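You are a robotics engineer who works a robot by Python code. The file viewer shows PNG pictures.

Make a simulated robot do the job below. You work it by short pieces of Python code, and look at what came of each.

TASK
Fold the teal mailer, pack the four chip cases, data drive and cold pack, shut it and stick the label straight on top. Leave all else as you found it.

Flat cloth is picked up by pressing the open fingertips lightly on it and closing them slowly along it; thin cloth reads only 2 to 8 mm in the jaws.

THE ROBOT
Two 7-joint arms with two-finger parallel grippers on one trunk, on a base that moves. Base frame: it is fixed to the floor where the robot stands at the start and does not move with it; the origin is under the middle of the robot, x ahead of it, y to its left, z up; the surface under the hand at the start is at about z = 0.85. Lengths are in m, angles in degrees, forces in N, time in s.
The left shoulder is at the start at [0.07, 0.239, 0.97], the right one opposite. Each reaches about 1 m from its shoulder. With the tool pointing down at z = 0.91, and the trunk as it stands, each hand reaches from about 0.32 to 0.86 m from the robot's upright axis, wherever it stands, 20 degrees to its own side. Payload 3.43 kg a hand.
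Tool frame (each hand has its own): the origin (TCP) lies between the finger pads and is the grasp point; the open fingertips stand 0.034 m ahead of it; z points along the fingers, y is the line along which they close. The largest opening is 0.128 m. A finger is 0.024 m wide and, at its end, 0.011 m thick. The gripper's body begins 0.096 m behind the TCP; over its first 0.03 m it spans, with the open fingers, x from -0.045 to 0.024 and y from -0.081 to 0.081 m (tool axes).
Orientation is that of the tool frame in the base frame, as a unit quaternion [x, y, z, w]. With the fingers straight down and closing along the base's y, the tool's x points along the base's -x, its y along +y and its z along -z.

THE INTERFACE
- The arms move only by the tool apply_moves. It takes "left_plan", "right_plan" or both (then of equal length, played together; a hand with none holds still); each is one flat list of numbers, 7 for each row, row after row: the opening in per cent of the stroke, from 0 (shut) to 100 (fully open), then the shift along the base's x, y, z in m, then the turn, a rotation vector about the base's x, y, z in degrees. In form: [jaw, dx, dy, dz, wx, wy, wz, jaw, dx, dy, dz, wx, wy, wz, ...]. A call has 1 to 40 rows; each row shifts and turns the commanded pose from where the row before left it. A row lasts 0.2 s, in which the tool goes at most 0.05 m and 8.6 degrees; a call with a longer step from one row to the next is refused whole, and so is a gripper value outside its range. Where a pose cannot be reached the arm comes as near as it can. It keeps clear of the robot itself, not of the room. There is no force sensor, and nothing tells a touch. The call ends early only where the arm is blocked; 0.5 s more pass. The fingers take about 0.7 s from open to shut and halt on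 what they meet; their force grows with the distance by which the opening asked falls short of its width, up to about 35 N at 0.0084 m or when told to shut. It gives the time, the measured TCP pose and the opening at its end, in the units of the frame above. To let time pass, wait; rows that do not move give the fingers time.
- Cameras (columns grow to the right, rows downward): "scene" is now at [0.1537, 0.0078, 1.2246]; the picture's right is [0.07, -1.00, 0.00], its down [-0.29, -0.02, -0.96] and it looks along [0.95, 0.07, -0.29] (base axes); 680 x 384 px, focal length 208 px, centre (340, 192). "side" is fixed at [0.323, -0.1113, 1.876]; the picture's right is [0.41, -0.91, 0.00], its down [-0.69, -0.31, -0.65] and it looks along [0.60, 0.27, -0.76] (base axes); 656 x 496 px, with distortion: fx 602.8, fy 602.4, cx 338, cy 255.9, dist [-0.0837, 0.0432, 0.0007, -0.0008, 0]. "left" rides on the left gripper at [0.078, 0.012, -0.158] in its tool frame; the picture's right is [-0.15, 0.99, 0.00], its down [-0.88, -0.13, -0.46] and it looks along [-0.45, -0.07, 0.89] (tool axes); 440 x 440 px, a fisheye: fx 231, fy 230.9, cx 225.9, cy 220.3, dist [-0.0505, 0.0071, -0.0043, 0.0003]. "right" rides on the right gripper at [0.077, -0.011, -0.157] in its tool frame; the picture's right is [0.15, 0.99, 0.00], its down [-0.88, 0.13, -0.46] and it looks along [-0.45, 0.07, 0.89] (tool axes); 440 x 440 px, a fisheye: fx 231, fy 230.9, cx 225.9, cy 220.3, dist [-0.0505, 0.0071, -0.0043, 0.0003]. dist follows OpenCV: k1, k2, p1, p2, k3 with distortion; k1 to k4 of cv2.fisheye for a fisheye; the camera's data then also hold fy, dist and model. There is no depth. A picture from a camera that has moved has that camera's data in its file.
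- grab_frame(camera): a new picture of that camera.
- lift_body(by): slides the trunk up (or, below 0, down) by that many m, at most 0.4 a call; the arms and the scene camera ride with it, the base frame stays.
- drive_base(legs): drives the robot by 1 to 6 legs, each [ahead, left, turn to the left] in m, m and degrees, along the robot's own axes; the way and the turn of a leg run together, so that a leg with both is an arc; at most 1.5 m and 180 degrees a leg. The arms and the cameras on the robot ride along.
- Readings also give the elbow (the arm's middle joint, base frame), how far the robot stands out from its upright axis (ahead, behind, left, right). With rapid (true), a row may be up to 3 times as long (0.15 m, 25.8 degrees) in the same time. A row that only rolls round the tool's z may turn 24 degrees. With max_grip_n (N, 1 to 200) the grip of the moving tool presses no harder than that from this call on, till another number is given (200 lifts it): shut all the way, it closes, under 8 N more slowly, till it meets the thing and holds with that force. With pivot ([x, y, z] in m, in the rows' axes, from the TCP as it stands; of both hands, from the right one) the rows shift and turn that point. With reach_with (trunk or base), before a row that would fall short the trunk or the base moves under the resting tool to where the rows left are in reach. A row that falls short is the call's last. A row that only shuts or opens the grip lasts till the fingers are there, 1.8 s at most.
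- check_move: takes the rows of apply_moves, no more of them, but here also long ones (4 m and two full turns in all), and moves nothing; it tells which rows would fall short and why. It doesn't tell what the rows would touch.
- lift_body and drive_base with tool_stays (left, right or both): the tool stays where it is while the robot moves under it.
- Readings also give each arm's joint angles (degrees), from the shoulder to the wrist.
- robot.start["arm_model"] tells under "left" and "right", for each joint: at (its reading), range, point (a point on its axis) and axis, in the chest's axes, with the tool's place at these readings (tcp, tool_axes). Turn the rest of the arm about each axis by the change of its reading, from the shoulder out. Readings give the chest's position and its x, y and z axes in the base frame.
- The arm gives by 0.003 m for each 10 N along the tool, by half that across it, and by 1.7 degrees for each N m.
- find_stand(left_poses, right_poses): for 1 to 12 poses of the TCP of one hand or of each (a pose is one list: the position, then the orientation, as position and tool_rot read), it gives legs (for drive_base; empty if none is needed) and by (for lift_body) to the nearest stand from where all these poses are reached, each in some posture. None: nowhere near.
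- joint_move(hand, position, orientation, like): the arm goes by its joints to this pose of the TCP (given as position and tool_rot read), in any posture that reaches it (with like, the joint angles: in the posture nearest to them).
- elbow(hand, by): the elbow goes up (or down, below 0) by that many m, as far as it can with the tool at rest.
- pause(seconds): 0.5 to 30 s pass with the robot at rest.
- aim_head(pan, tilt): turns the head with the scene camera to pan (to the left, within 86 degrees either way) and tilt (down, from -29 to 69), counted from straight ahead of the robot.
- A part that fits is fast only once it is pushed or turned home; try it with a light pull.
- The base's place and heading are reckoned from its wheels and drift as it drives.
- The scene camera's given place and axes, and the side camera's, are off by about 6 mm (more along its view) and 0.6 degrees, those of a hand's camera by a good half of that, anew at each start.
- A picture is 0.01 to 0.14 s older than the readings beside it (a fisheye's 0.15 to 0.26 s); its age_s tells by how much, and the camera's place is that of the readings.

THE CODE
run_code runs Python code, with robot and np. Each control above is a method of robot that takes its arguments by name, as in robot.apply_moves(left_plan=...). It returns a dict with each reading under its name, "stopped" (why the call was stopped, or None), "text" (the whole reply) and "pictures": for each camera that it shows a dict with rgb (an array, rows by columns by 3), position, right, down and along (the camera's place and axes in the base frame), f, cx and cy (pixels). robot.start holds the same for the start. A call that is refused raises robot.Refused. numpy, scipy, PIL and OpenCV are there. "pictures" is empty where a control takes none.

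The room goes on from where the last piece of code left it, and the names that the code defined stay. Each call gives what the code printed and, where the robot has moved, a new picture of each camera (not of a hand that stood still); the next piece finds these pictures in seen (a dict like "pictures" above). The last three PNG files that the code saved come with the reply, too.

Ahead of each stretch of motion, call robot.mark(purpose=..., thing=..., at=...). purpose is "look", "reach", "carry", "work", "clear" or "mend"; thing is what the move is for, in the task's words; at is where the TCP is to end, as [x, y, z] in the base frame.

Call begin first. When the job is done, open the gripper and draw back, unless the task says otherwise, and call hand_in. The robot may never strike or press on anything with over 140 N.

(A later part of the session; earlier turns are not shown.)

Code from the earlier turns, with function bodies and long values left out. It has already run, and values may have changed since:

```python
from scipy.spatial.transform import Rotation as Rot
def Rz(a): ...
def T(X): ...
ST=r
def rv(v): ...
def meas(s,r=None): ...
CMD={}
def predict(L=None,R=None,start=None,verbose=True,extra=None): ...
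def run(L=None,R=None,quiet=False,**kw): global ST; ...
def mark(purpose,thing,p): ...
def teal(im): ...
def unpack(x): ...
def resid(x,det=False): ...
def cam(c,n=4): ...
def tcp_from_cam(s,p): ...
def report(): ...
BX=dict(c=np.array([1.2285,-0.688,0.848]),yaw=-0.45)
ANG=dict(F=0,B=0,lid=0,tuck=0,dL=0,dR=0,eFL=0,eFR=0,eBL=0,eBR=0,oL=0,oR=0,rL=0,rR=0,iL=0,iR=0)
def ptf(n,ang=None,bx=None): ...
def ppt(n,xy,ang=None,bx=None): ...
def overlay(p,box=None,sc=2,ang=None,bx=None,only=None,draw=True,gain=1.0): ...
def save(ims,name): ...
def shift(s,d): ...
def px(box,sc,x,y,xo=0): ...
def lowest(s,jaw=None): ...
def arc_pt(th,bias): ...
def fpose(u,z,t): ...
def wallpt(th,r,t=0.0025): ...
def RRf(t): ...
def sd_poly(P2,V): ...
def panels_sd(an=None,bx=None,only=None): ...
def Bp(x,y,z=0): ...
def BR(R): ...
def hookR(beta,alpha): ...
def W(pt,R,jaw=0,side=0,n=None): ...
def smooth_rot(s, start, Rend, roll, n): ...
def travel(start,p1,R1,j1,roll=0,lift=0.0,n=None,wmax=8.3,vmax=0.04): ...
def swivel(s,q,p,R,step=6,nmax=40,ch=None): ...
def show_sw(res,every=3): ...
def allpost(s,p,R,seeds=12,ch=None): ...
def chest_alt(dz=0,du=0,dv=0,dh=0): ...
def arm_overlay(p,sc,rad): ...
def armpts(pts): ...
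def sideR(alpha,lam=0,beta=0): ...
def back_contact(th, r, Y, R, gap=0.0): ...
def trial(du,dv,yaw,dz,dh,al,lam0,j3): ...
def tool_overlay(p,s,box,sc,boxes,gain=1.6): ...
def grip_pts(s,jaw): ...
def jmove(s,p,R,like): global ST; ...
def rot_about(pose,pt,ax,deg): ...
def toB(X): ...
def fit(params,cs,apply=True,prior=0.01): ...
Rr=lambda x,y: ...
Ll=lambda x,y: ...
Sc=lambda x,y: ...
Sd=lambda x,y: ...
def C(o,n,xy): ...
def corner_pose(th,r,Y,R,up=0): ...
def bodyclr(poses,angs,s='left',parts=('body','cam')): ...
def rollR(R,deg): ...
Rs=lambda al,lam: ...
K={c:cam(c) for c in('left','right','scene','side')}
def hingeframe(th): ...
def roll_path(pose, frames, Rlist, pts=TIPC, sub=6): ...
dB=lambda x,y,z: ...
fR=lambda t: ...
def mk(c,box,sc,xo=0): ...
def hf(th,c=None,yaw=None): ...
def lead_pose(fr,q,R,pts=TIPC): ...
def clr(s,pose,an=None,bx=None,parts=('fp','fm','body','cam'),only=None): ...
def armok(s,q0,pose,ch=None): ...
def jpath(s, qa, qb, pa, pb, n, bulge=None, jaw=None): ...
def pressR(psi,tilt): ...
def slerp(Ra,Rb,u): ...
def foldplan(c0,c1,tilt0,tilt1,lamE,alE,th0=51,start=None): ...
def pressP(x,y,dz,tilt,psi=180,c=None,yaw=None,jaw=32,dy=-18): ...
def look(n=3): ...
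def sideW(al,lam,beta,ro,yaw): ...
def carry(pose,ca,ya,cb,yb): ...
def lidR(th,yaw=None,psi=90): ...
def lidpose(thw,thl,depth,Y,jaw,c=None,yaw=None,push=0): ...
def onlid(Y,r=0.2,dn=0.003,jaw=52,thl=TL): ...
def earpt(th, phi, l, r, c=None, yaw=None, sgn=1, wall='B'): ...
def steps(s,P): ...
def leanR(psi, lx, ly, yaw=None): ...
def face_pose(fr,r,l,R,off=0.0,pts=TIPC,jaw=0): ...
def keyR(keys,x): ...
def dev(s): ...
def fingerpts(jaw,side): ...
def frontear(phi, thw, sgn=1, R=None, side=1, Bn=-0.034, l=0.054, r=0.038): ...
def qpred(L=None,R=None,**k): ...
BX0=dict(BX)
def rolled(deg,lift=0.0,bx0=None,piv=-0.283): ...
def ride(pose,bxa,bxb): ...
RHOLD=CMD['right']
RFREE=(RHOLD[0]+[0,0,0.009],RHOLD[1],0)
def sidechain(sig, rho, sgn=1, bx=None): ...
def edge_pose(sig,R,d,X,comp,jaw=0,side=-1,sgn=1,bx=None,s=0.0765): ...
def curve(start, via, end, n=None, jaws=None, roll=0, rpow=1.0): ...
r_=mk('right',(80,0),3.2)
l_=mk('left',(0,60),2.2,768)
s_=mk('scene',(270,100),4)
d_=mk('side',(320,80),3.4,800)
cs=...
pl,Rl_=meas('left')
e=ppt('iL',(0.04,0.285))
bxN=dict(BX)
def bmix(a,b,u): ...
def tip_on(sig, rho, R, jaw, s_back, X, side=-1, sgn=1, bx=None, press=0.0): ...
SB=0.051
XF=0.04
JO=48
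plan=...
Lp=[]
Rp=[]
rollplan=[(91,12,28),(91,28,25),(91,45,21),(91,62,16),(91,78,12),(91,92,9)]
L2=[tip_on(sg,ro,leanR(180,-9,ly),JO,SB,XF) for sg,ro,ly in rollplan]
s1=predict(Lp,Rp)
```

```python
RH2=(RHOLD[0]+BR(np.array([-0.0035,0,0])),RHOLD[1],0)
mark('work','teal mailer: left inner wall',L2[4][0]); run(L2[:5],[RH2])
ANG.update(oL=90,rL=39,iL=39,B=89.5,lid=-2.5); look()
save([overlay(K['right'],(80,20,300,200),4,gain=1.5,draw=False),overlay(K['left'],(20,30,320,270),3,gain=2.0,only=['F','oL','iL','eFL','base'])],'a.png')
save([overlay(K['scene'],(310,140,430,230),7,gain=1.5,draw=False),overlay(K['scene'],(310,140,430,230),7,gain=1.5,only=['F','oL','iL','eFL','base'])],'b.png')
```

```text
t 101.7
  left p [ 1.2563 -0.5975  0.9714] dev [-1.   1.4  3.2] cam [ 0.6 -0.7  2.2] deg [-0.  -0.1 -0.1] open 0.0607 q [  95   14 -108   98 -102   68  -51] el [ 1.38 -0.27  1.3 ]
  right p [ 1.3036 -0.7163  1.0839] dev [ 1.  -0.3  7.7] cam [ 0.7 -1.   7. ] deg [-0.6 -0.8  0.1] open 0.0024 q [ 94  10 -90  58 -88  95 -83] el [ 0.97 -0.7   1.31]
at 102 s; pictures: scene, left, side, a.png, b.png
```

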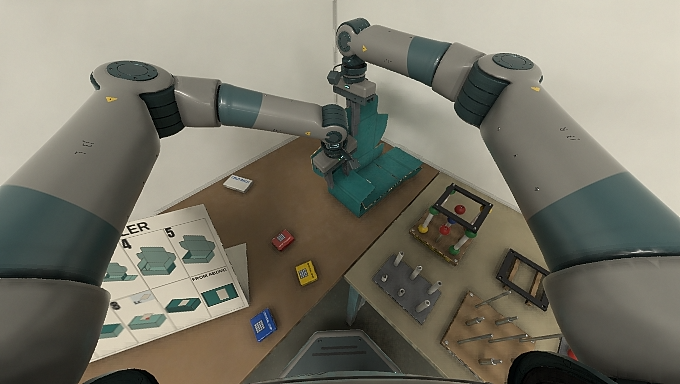

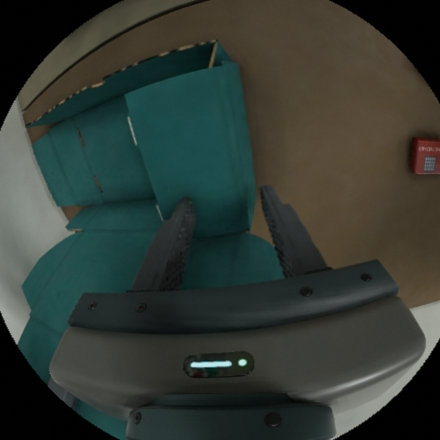

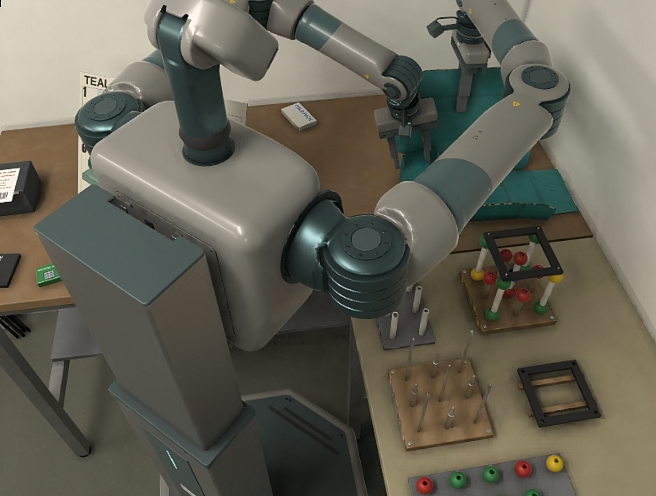

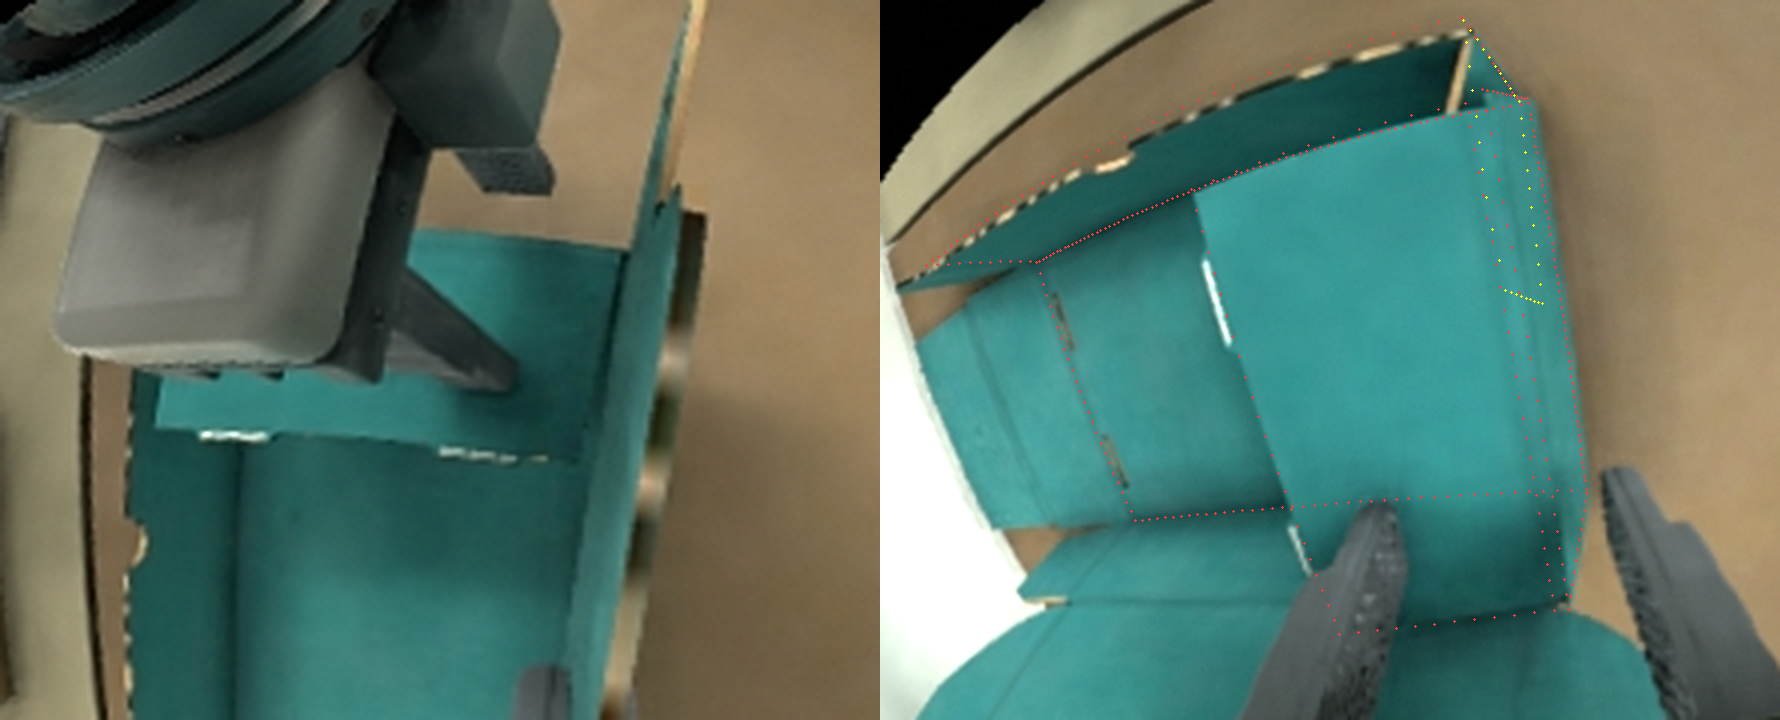

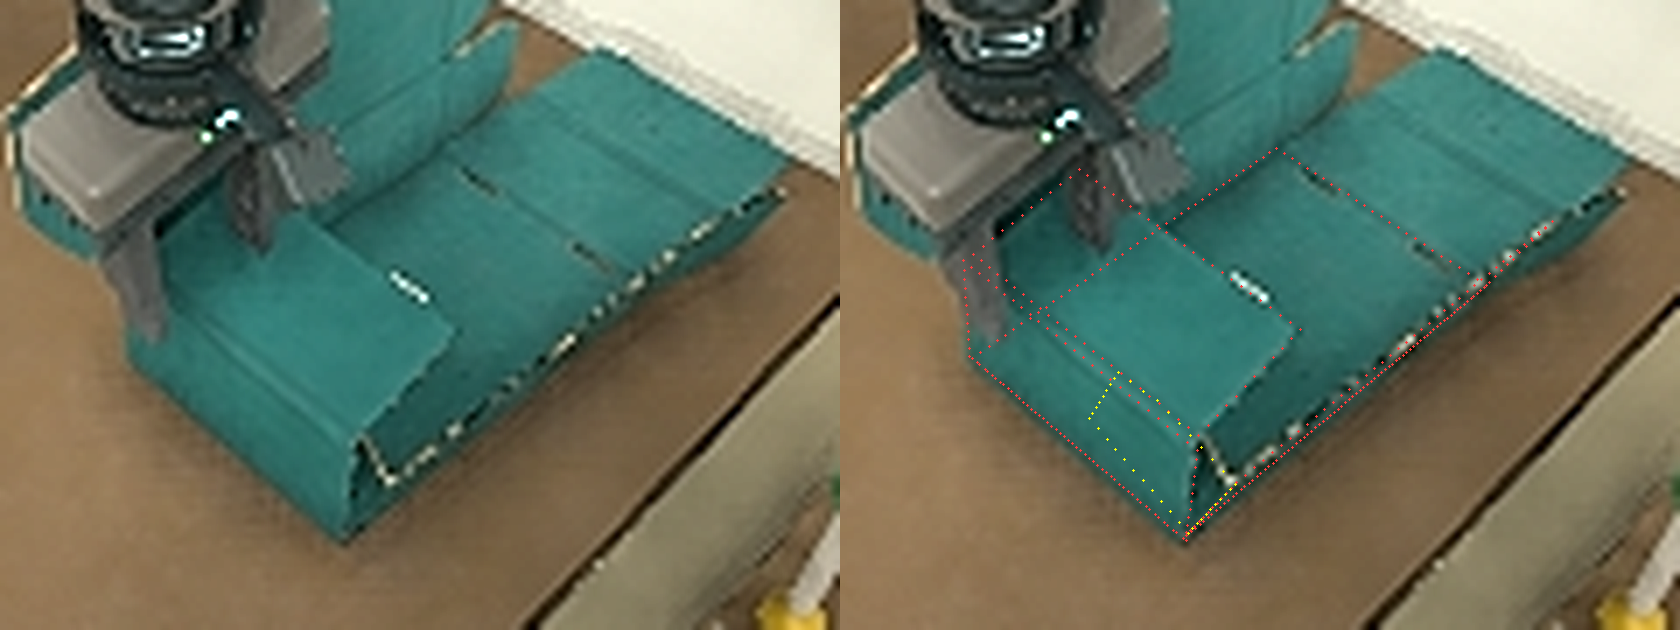

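```python
L3=[tip_on(91,ro,leanR(180,-9,ly),JO,SB,XF) for ro,ly in ((90,9),(102,7))]
run(L3,None); print(ST['text'][-300:] if 'click' in ST['text'] else '')
ANG.update(oL=90,rL=50,iL=50); look()
save([overlay(K['right'],(80,20,300,200),4,gain=1.5,draw=False),overlay(K['left'],(20,30,320,270),3,gain=2.0,only=['F','oL','iL','eFL','base'])],'a.png')
save([overlay(K['scene'],(310,140,430,230),7,gain=1.5,draw=False),overlay(K['scene'],(310,140,430,230),7,gain=1.5,only=['F','oL','iL','eFL','base'])],'b.png')
```

```text
t 103.3
  left p [ 1.2574 -0.601   0.9677] dev [ 0.5  2.1 14. ] cam [ 0.1  2.3 14. ] deg [-1.4  0.1 -0.1] open 0.0606 q [  95   12 -108   94  -99   70  -55] el [ 1.37 -0.28  1.3 ]
  right p [ 1.3018 -0.7168  1.0844] dev [-0.8 -0.8  8.2] cam [0.1 0.3 7.5] deg [-0.5 -1.1 -0. ] open 0.0024 q [ 94  10 -90  58 -88  95 -83] el [ 0.97 -0.71  1.3 ]
at 104 s; pictures: scene, left, side, a.png, b.png
```

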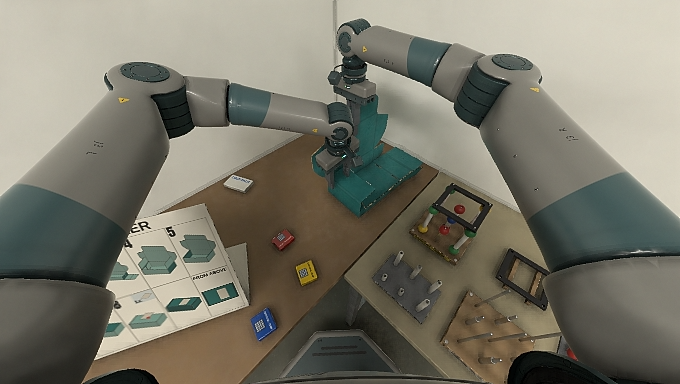

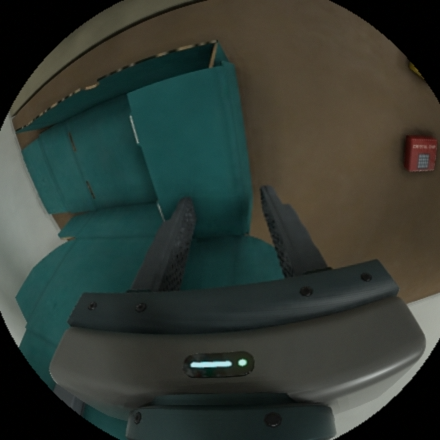

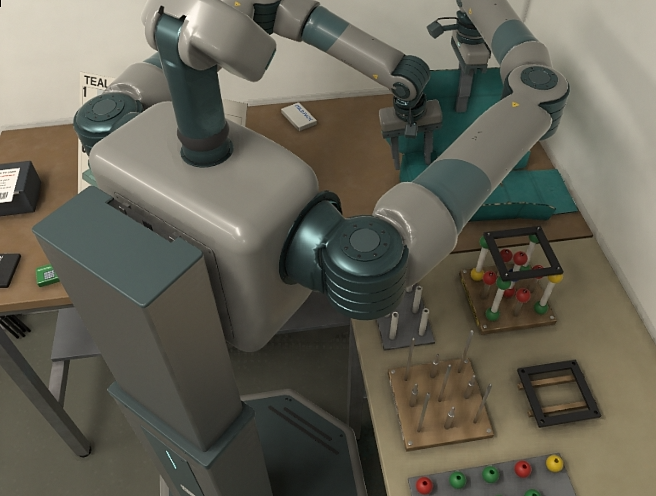

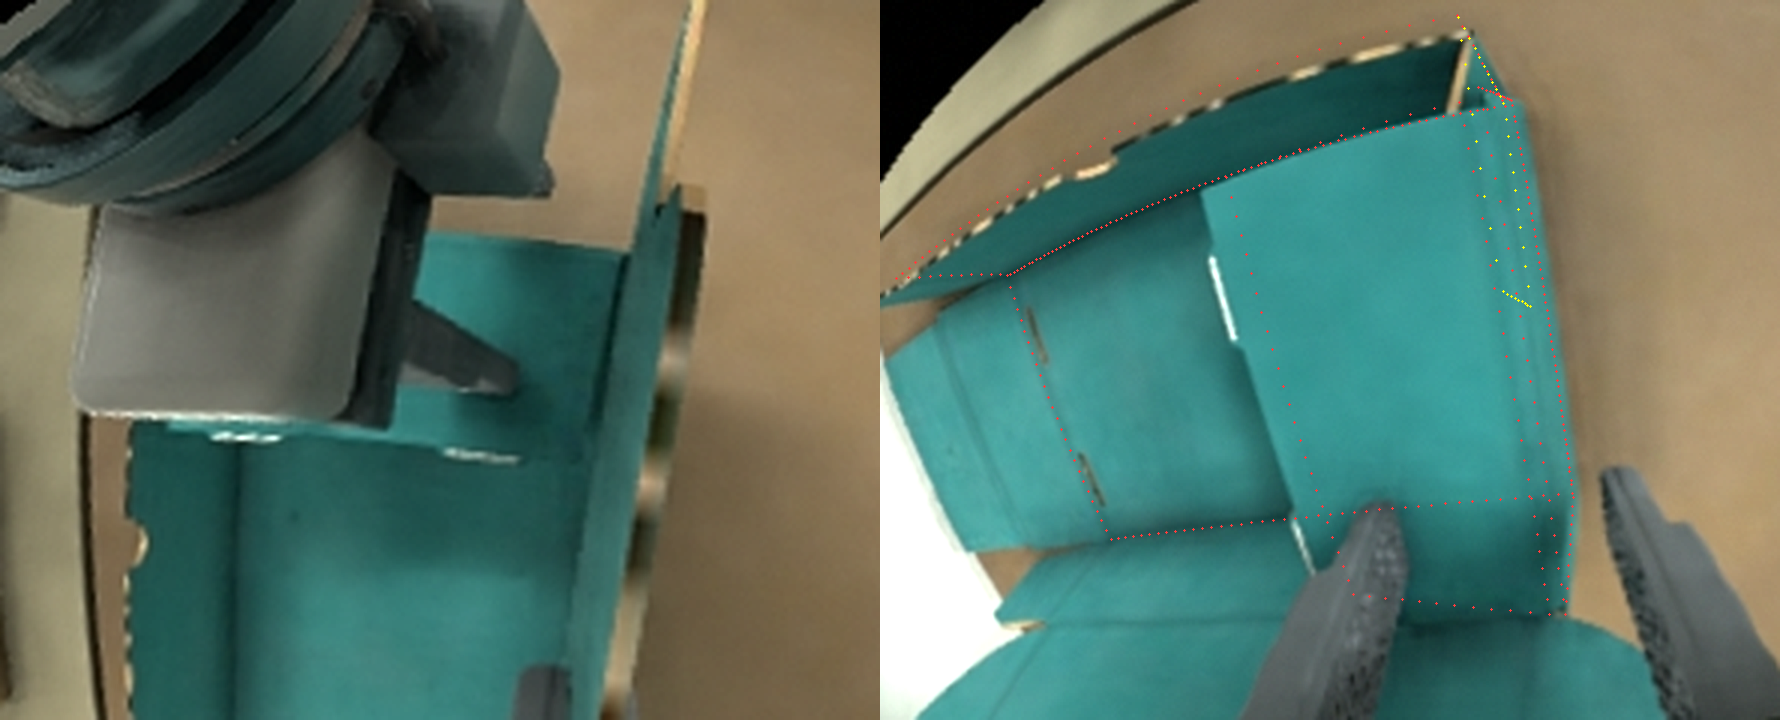

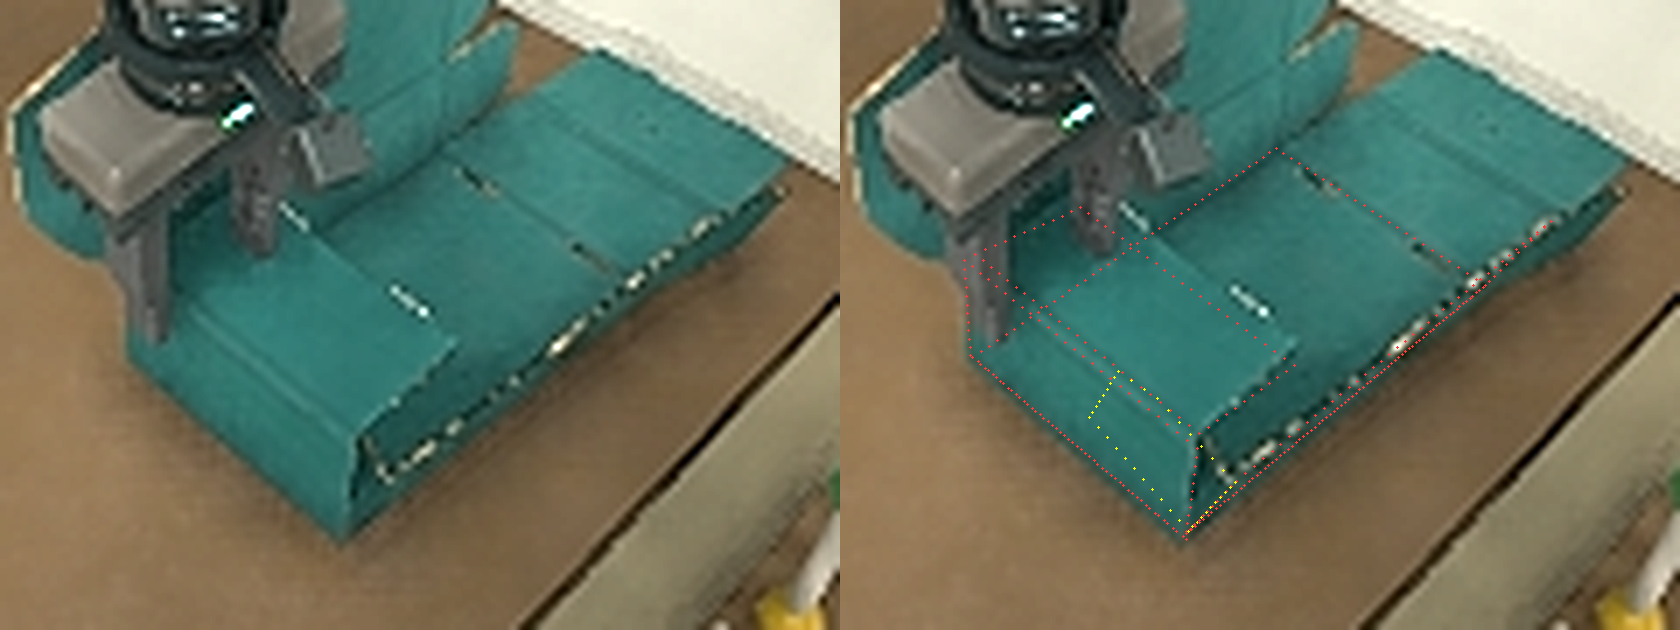

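```python
def twofinger(rho,XI,O,sc=0.052,sig=90.5,lx=0,sgn=1,side=-1,press=0.0):
    # inboard fingertip on the inner wall (centre at sc, XI), outer finger's pad edge at O (box frame)
    o,A,_=sidechain(sig,rho,sgn); O=Bp(*O); h=0.006; 
    for it in range(12):
        c=o+A@[sc,XI,-h]; y=(O-c); L=np.linalg.norm(y); y=y/L*(-side)
        d=BR(rv([0,lx,0])@[0,0,-1.]); z=d-(d@y)*y; z/=np.linalg.norm(z); R=np.stack([np.cross(y,z),y,z],1)
        jaw=(L-0.0055)/0.128*100; p=O-R@[0,-side*jaw*0.00064,0.034]
        ex=((fingerpts(jaw,side)@R.T+p-o)@A[:,2]).max(); h+=ex+0.0012-press
    return (p,R,jaw)
ka=[(76,0.04,(0.036,0.150,0.078),-9,0.047),(68,0.028,(0.012,0.152,0.073),-7,0.049),(68,0.012,(-0.016,0.153,0.067),-5,0.051),(68,-0.005,(-0.046,0.152,0.061),-3,0.052),(68,-0.02,(-0.073,0.149,0.056),-1,0.052),(68,-0.03,(-0.094,0.142,0.053),0,0.052),(68,-0.033,(-0.107,0.133,0.052),0,0.052)]
kb=[(72,-0.033,(-0.097,0.129,0.052),0,0.052),(80,-0.033,(-0.088,0.127,0.051),0,0.052),(94,-0.033,(-0.0855,0.1262,0.049),0,0.052),(108,-0.033,(-0.0852,0.1262,0.047),0,0.052)]
La=[twofinger(r,x,O,sc,lx=lx) for r,x,O,lx,sc in ka]; Lb=[twofinger(r,x,O,sc,lx=lx) for r,x,O,lx,sc in kb]
for (r,*_),lp,F_ in zip(ka+kb,La+Lb,[72]*7+[78,85,87,87]):
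    an=sidechain(90.5,r)[2]; an.update(F=F_,eFL=95); Rb=Rz(-np.radians(BX['yaw']))@lp[1]
    print(r,round(lp[2]),'psi',round(np.degrees(np.arctan2(Rb[1,0],Rb[0,0]))%360),'lean',round(np.degrees(np.arccos(-Rb[2,2]))),{k_:round(float(v),4) for k_,v in clr('left',lp,an,only=['F','eFL','oL','iL','dL','lid']).items() if v<0.025})
s1=predict(La,None); s2=predict(Lb,None,start=s1); print(steps('left',La+Lb))
```

```text
76 54 psi 185 lean 16 {'oL': 0.0216, 'iL': -0.0003}
68 59 psi 195 lean 22 {'oL': 0.0216, 'iL': -0.0003}
68 65 psi 202 lean 25 {'oL': 0.0211, 'iL': -0.0003}
68 71 psi 210 lean 27 {'eFL': 0.0241, 'oL': 0.0186, 'iL': -0.0003}
68 76 psi 216 lean 28 {'F': 0.022, 'eFL': 0.0176, 'oL': 0.0144, 'iL': -0.0003}
68 78 psi 224 lean 30 {'F': 0.0092, 'eFL': 0.0092, 'oL': 0.0182, 'iL': -0.0003}
68 80 psi 233 lean 30 {'F': 0.0113, 'eFL': 0.0113, 'oL': 0.0223, 'iL': -0.0003}
72 72 psi 230 lean 31 {'F': 0.0058, 'eFL': 0.0058, 'oL': 0.0115, 'iL': -0.0003}
80 65 psi 225 lean 29 {'F': 0.0028, 'eFL': 0.0028, 'oL': 0.0038, 'iL': -0.0003}
94 61 psi 223 lean 22 {'F': 0.0018, 'eFL': 0.0018, 'oL': 0.0015, 'iL': -0.0003}
108 58 psi 223 lean 16 {'F': 0.0016, 'eFL': 0.0016, 'oL': 0.0012, 'iL': -0.0003}
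rows 7 close: {'rhand-larm': (0.048, 0)}
  left q [  87.    2. -104.  109. -125.   90.   25.] elbow [ 1.32  -0.337  1.239] ikerr 0.0
rows 4 close: {}
  left q [  87.    6. -102.  100. -112.   78.    2.] elbow [ 1.339 -0.317  1.24 ] ikerr 0.0
(np.float64(0.025), np.float64(11.9))
at 104 s; pictures: none, as the robot has not moved
```

```python
def resample(start,P,wmax=8.2,vmax=0.04,minrows=None):
    # even rows along a list of key poses
    Q=[start]+list(P); d=[max(np.linalg.norm(b[0]-a[0])/vmax,np.degrees(Rot.from_matrix(b[1]@a[1].T).magnitude())/wmax,0.6) for a,b in zip(Q,Q[1:])]
    s=np.r_[0,np.cumsum(d)]; n=max(int(np.ceil(s[-1])),minrows or 0); out=[]
    for k in range(1,n+1):
        x=s[-1]*k/n; i=min(np.searchsorted(s,x-1e-9)-1,len(d)-1); u=(x-s[i])/d[i]; a,b=Q[i],Q[i+1]
        out.append((a[0]+(b[0]-a[0])*u,slerp(a[1],b[1],u),a[2]+(b[2]-a[2])*u))
    return out
Lp=resample(CMD['left'],La); print(len(Lp),steps('left',Lp))
mark('mend','teal mailer: front wall',Lp[-1][0]); run(Lp,None)
ANG.update(oL=90,rL=34,iL=34,F=72,eFL=95); look()
save([overlay(K['right'],(80,20,300,200),4,gain=1.5,draw=False),overlay(K['left'],(20,30,380,300),2.6,gain=2.0,only=['F','oL','iL','eFL','base'])],'a.png')
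save([overlay(K['scene'],(310,140,430,230),7,gain=1.5,draw=False),overlay(K['side'],(340,110,460,230),5.25,gain=1.5,draw=False)],'b.png')
```

```text
8 (np.float64(0.023), np.float64(7.3))
t 106.2
  left p [ 1.1366 -0.5945  0.9583] dev [-0.1  2.   0.8] cam [ 1.2  1.5 -0.6] deg [-0.3 -0.2  0.1] open 0.1022 q [  87    2 -104  110 -126   91   26] el [ 1.32 -0.34  1.24]
  right p [ 1.3021 -0.7168  1.0844] dev [-0.5 -0.7  8.2] cam [0.2 0.2 7.4] deg [-0.5 -0.7  0.1] open 0.0024 q [ 94  10 -90  58 -88  95 -83] el [ 0.97 -0.7   1.3 ]
at 106 s; pictures: scene, left, side, a.png, b.png
```

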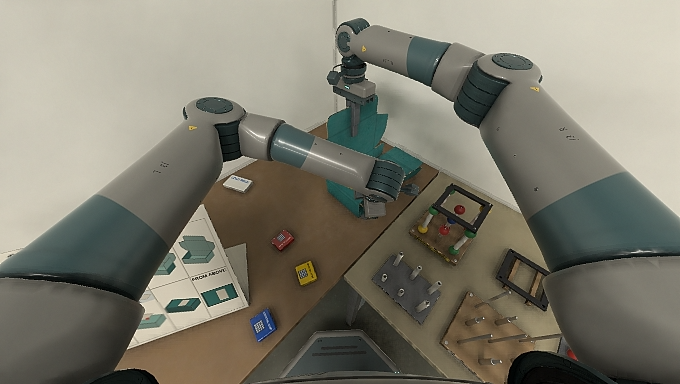

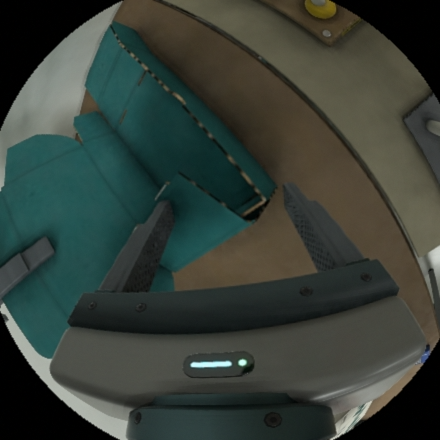

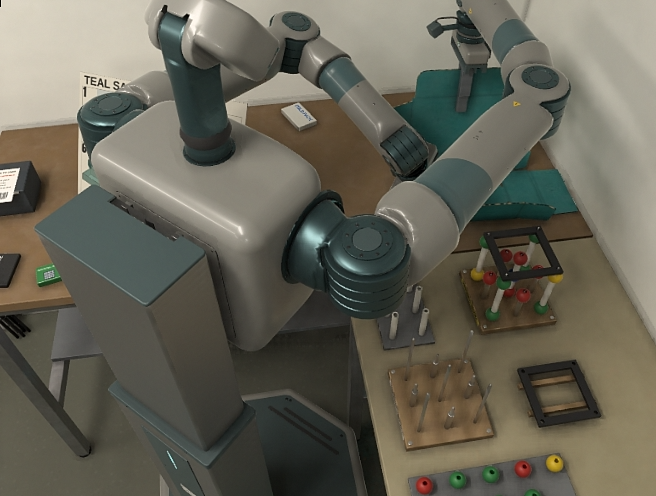

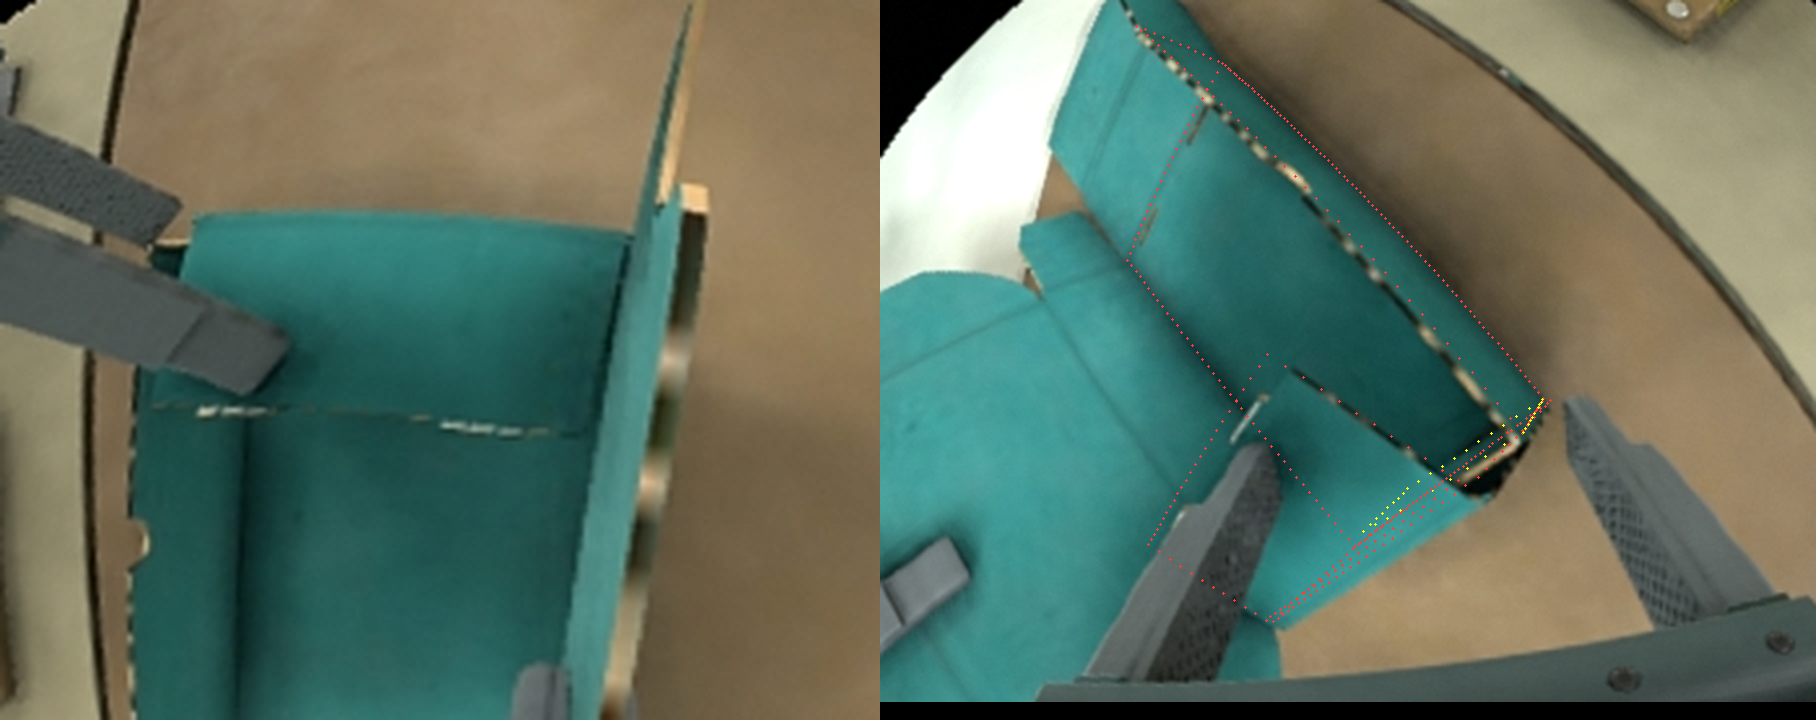

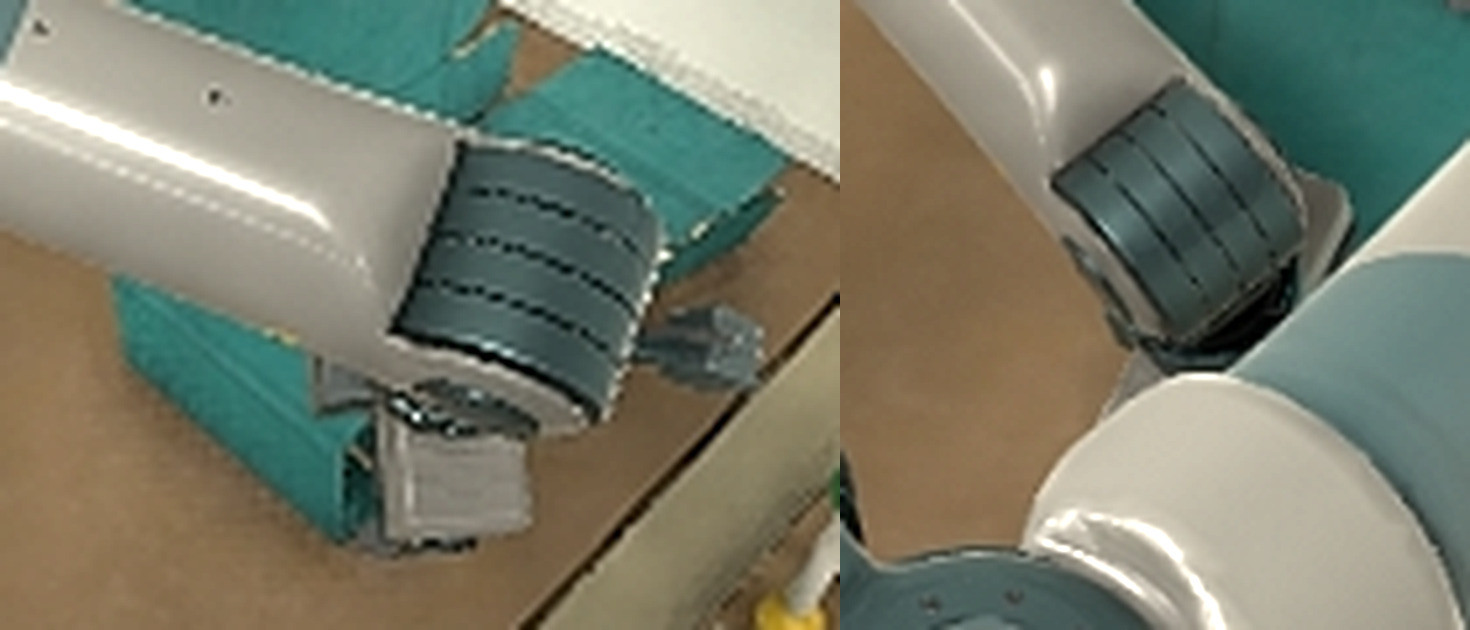

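```python
r_=mk('right',(80,20),4); l_=mk('left',(20,30),2.6,880); s_=mk('scene',(310,140),7)
cs=[C(r_(152,402),'iL',(-.076,.282)),C(r_(577,436),'iL',(.076,.282)),C(r_(196,217),'oL',(-.0825,.2025)),C(r_(630,238),'oL',(.0825,.2025)),C(r_(234,412),'iL',(-.043,.2835)),C(r_(481,429),'iL',(.043,.2835)),
C(l_(1288,370),'iL',(-.076,.282)),C(l_(1492,497),'oL',(-.0825,.2025)),C(l_(1517,441),'F',(-.1555,.124)),C(l_(1546,402),'base',(-.0805,.1265)),C(l_(1249,418),'iL',(-.043,.2835)),C(l_(1198,125),'base',(-.043,-.122)),C(l_(1147,229),'base',(.043,-.122)),C(l_(1020,228),'eBR',(.084,-.2005)),C(l_(1300,186),'F',(-.1555,0)),
C(s_(128,360),'base',(.0805,.1265)),C(s_(341,546),'base',(-.0805,.1265)),C(s_(334,446),'oL',(-.0825,.2025)),C(s_(600,48),'iR',(.076,-.282))]
cs.pop(13)
fit(['x','y','yaw','F','oL','rL','iL'],cs)
pl,Rl_=meas('left'); R_,t_=ptf('iL'); print('I corners (X,s,n)',(((fingerpts(CMD['left'][2],-1)@Rl_.T+pl)-t_)@R_-[0,0.2085,0]).round(4))
print('O corners B',np.array([toB(x) for x in fingerpts(CMD['left'][2],1)@Rl_.T+pl]).round(4))
```

```text
x 1217.2±0.5, y -715.1±0.7, yaw -2.8±0.2, F 73.8±0.7, oL 85.8±0.7, rL 30.0±10.6, iL 46.8±10.7 
 res [-0.2  0.2  3.  -0.1 -1.2 -0.7  3.4 -1.  -0.1 -1.   0.8 -0.6  0.6 -2.
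 -0.6 -0.7  0.6  1.   0.7  1.9 -1.7  0.3  0.2 -2.   0.2 -1.3 -6.8 -4.1
 -0.1 -0.1 -0.5 -0.9  1.2  1.8 -1.2 -0.3]
I corners (X,s,n) [[-0.0305  0.0455 -0.0099]
 [-0.0229  0.0527 -0.0134]
 [-0.045   0.0638 -0.0042]
 [-0.0374  0.0709 -0.0077]]
O corners B [[-0.1006  0.1423  0.0527]
 [-0.1082  0.1481  0.0471]
 [-0.1152  0.1232  0.0527]
 [-0.1227  0.129   0.0471]]
at 106 s; pictures: none, as the robot has not moved
```

```python
BX['c'][:2]=[1.2168,-0.7158]; BX['yaw']=-2.75
kb=[(70,-0.033,(-0.097,0.129,0.052),0,0.053),(76,-0.033,(-0.088,0.1272,0.051),0,0.054),(88,-0.033,(-0.085,0.1262,0.050),0,0.054),(100,-0.033,(-0.0845,0.126,0.048),0,0.054),(110,-0.033,(-0.0845,0.126,0.047),0,0.054)]
Lb=[twofinger(r,x,O,sc,lx=lx) for r,x,O,lx,sc in kb]
Lp=resample(CMD['left'],Lb,minrows=6); print(steps('left',Lp))
mark('work','teal mailer: left inner wall',Lp[-1][0]); run(Lp,None)
ANG.update(oL=90,rL=55,iL=55,F=86,eFL=92); look()
save([overlay(K['right'],(80,20,300,200),4,gain=1.5,draw=False),overlay(K['left'],(20,30,380,300),2.6,gain=2.0,only=['F','oL','iL','eFL','base'])],'a.png')
```

```text
(np.float64(0.006), np.float64(4.6))
t 108.1
  left p [ 1.1541 -0.6064  0.9409] dev [-1.7  1.1  1.3] cam [-0.5  0.1  2.4] deg [-0.   0.1 -0.1] open 0.0748 q [  86    6 -101  100 -110   79    0] el [ 1.34 -0.32  1.24]
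  right p [ 1.3019 -0.7169  1.0844] dev [-0.7 -0.8  8.2] cam [0.  0.1 7.4] deg [-0.5 -0.7  0.1] open 0.0024 q [ 94  10 -90  58 -88  95 -83] el [ 0.97 -0.7   1.3 ]
at 108 s; pictures: scene, left, side, a.png
```

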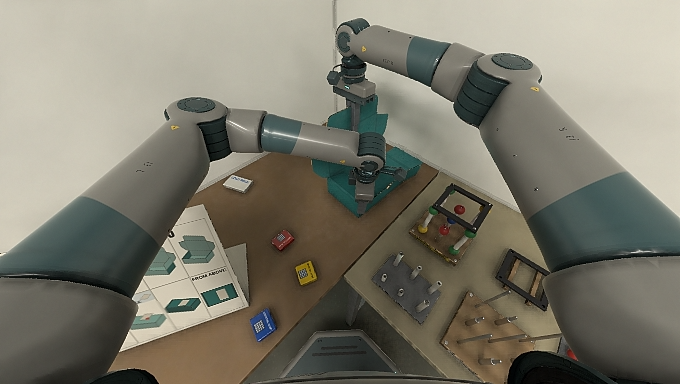

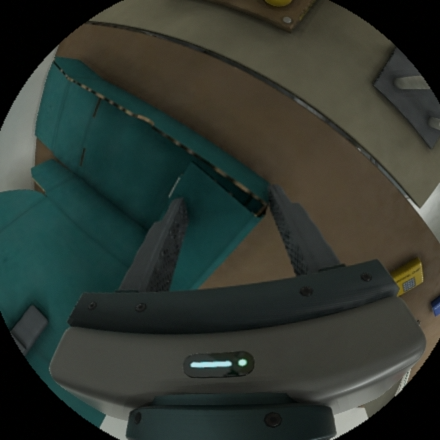

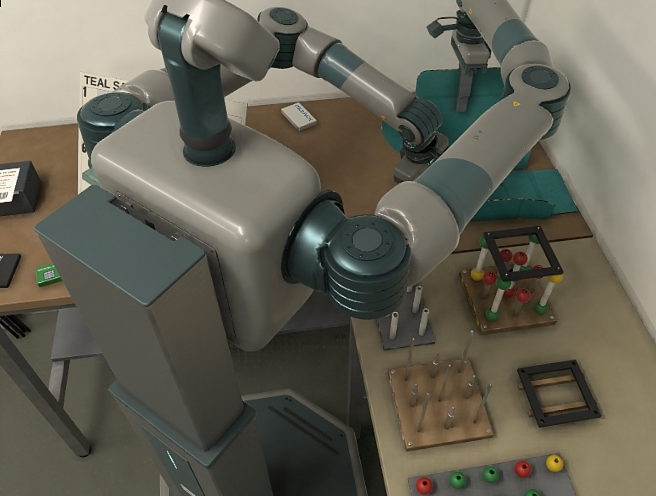

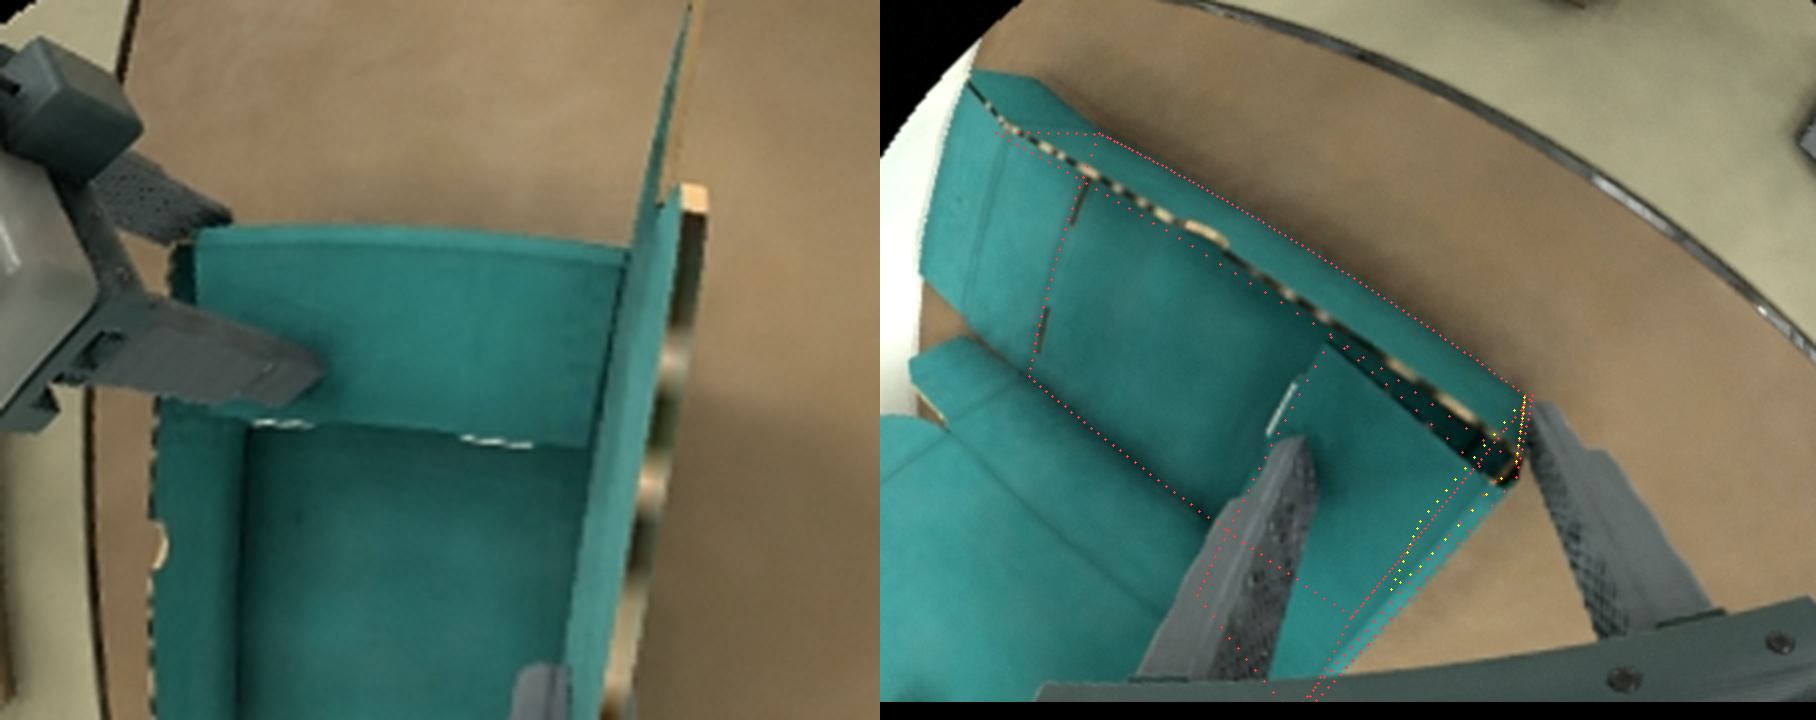

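```python
r_=mk('right',(80,20),4); l_=mk('left',(20,30),2.6,880)
cs=[C(r_(588,447),'iL',(.076,.282)),C(r_(198,233),'oL',(-.0825,.2025)),C(r_(630,254),'oL',(.0825,.2025)),C(r_(284,424),'iL',(-.043,.2835)),C(r_(497,442),'iL',(.043,.2835)),C(r_(168,247),'F',(-.1555,.124)),C(r_(156,545),'F',(-.1555,0)),
C(l_(1326,344),'iL',(-.076,.282)),C(l_(1505,487),'oL',(-.0825,.2025)),C(l_(1526,396),'base',(-.0805,.1265)),C(l_(1283,408),'iL',(-.043,.2835)),C(l_(1078,203),'base',(-.043,-.122)),C(l_(1043,330),'base',(.043,-.122)),C(l_(1208,230),'F',(-.1555,0)),C(l_(1008,126),'F',(-.1555,-.124)),C(l_(1102,135),'base',(-.0805,-.1265))]
ANG['rL']=ANG['iL']=54
fit(['x','y','yaw','F','oL','iL'],cs)
pl,Rl_=meas('left'); R_,t_=ptf('iL'); print('I corners (X,s,n)',(((fingerpts(CMD['left'][2],-1)@Rl_.T+pl)-t_)@R_-[0,0.2085,0]).round(4))
print('O corners B',np.array([toB(x) for x in fingerpts(CMD['left'][2],1)@Rl_.T+pl]).round(4))
save([overlay(K['right'],(100,50,170,120),10,gain=1.7,draw=False),overlay(K['left'],(230,165,300,235),10,gain=2.6,draw=False)],'a.png')
```

```text
x 1218.2±0.5, y -715.9±0.6, yaw -2.9±0.2, F 80.3±0.6, oL 90.9±0.6, iL 54.5±0.8 
 res [ 1.5  0.6 -1.5 -0.4  3.8  0.1  0.3 -0.8  1.9 -0.4  0.4 -2.6 -2.6 -0.1
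 -0.3 -1.7  1.9 -3.   0.5  2.3 -0.3  0.4  0.8 -0.8 -0.1  0.6 -2.5  0.2
 -2.3 -2.7 -1.2  0.1]
I corners (X,s,n) [[-0.0311  0.0416 -0.001 ]
 [-0.024   0.0482 -0.0062]
 [-0.0491  0.0566 -0.0063]
 [-0.042   0.0633 -0.0115]]
O corners B [[-0.0792  0.1348  0.0483]
 [-0.0863  0.1428  0.0456]
 [-0.0971  0.1189  0.0483]
 [-0.1042  0.1268  0.0456]]
at 108 s; pictures: a.png
```

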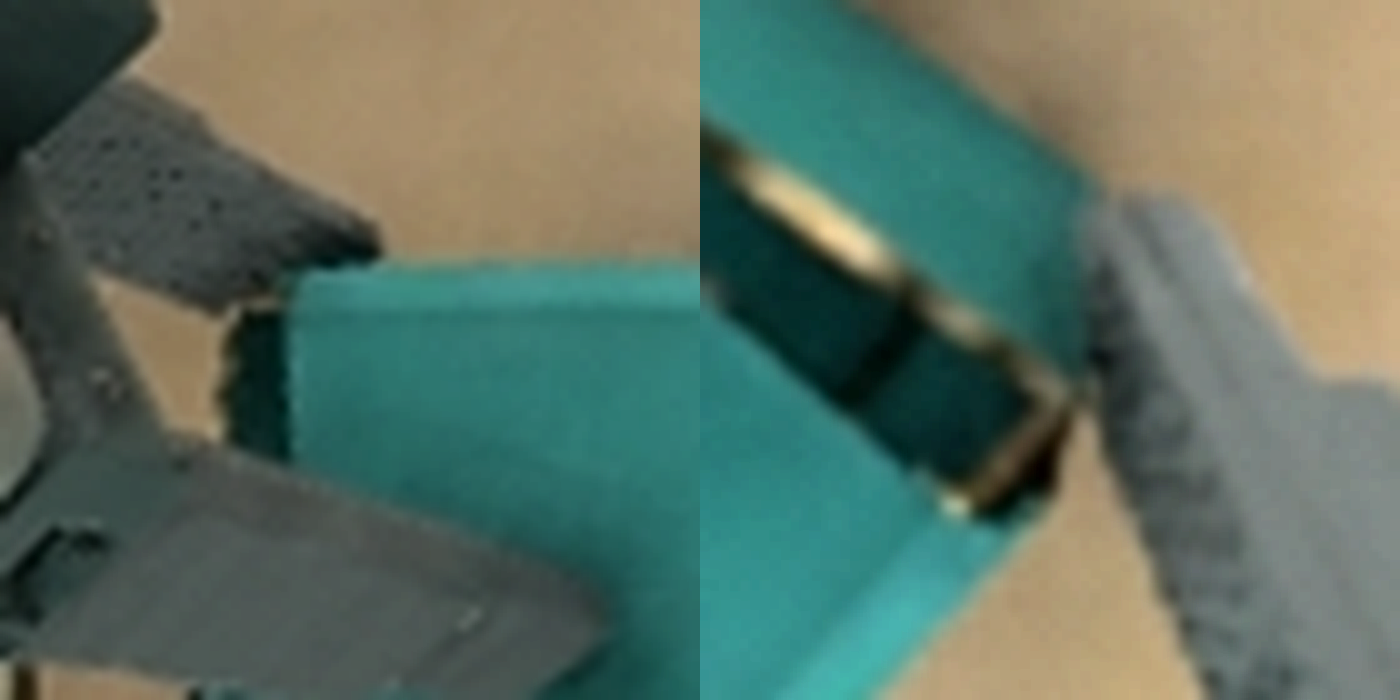

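```python
BX['c'][:2]=[1.2175,-0.7158]; BX['yaw']=-2.8
kc=[(114,-0.033,(-0.0825,0.1255,0.047),0,0.054),(124,-0.033,(-0.0815,0.1255,0.044),0,0.054),(133,-0.034,(-0.0815,0.1255,0.041),0,0.054),(142,-0.035,(-0.0815,0.1255,0.037),0,0.054)]
Lc=[twofinger(r,x,O,sc,lx=lx) for r,x,O,lx,sc in kc]
for lp in Lc:
    Rb=Rz(-np.radians(BX['yaw']))@lp[1]; print(round(lp[2]),'psi',round(np.degrees(np.arctan2(Rb[1,0],Rb[0,0]))%360),'lean',round(np.degrees(np.arccos(-Rb[2,2]))))
Lp=resample(CMD['left'],Lc,minrows=5); print(steps('left',Lp)); predict(Lp,None)
mark('work','teal mailer: left inner wall',Lp[-1][0]); run(Lp,None)
ANG.update(oL=90,rL=71,iL=71,F=86,eFL=90); look()
save([overlay(K['right'],(80,20,300,200),4,gain=1.5,draw=False),overlay(K['left'],(20,30,380,300),2.6,gain=2.0,only=['F','oL','iL','eFL','base'])],'a.png')
```

```text
56 psi 221 lean 12
53 psi 222 lean 9
51 psi 223 lean 6
48 psi 225 lean 4
(np.float64(0.004), np.float64(2.6))
rows 5 close: {}
  left q [  84.    5. -100.   91. -100.   79.   -7.] elbow [ 1.338 -0.321  1.222] ikerr 0.0001
t 109.5
  left p [ 1.1581 -0.607   0.9257] dev [-2.7  0.2  2. ] cam [-2.7  0.6  2.4] deg [ 0.2  0.6 -0.5] open 0.0618 q [  84    5  -99   91 -100   80   -7] el [ 1.34 -0.32  1.22]
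  right p [ 1.302  -0.7172  1.0844] dev [-0.6 -1.1  8.2] cam [-0.9  0.1  7.2] deg [-0.5 -0.7  0.2] open 0.0024 q [ 94  10 -90  58 -88  95 -83] el [ 0.97 -0.7   1.3 ]
at 109 s; pictures: scene, left, side, a.png
```

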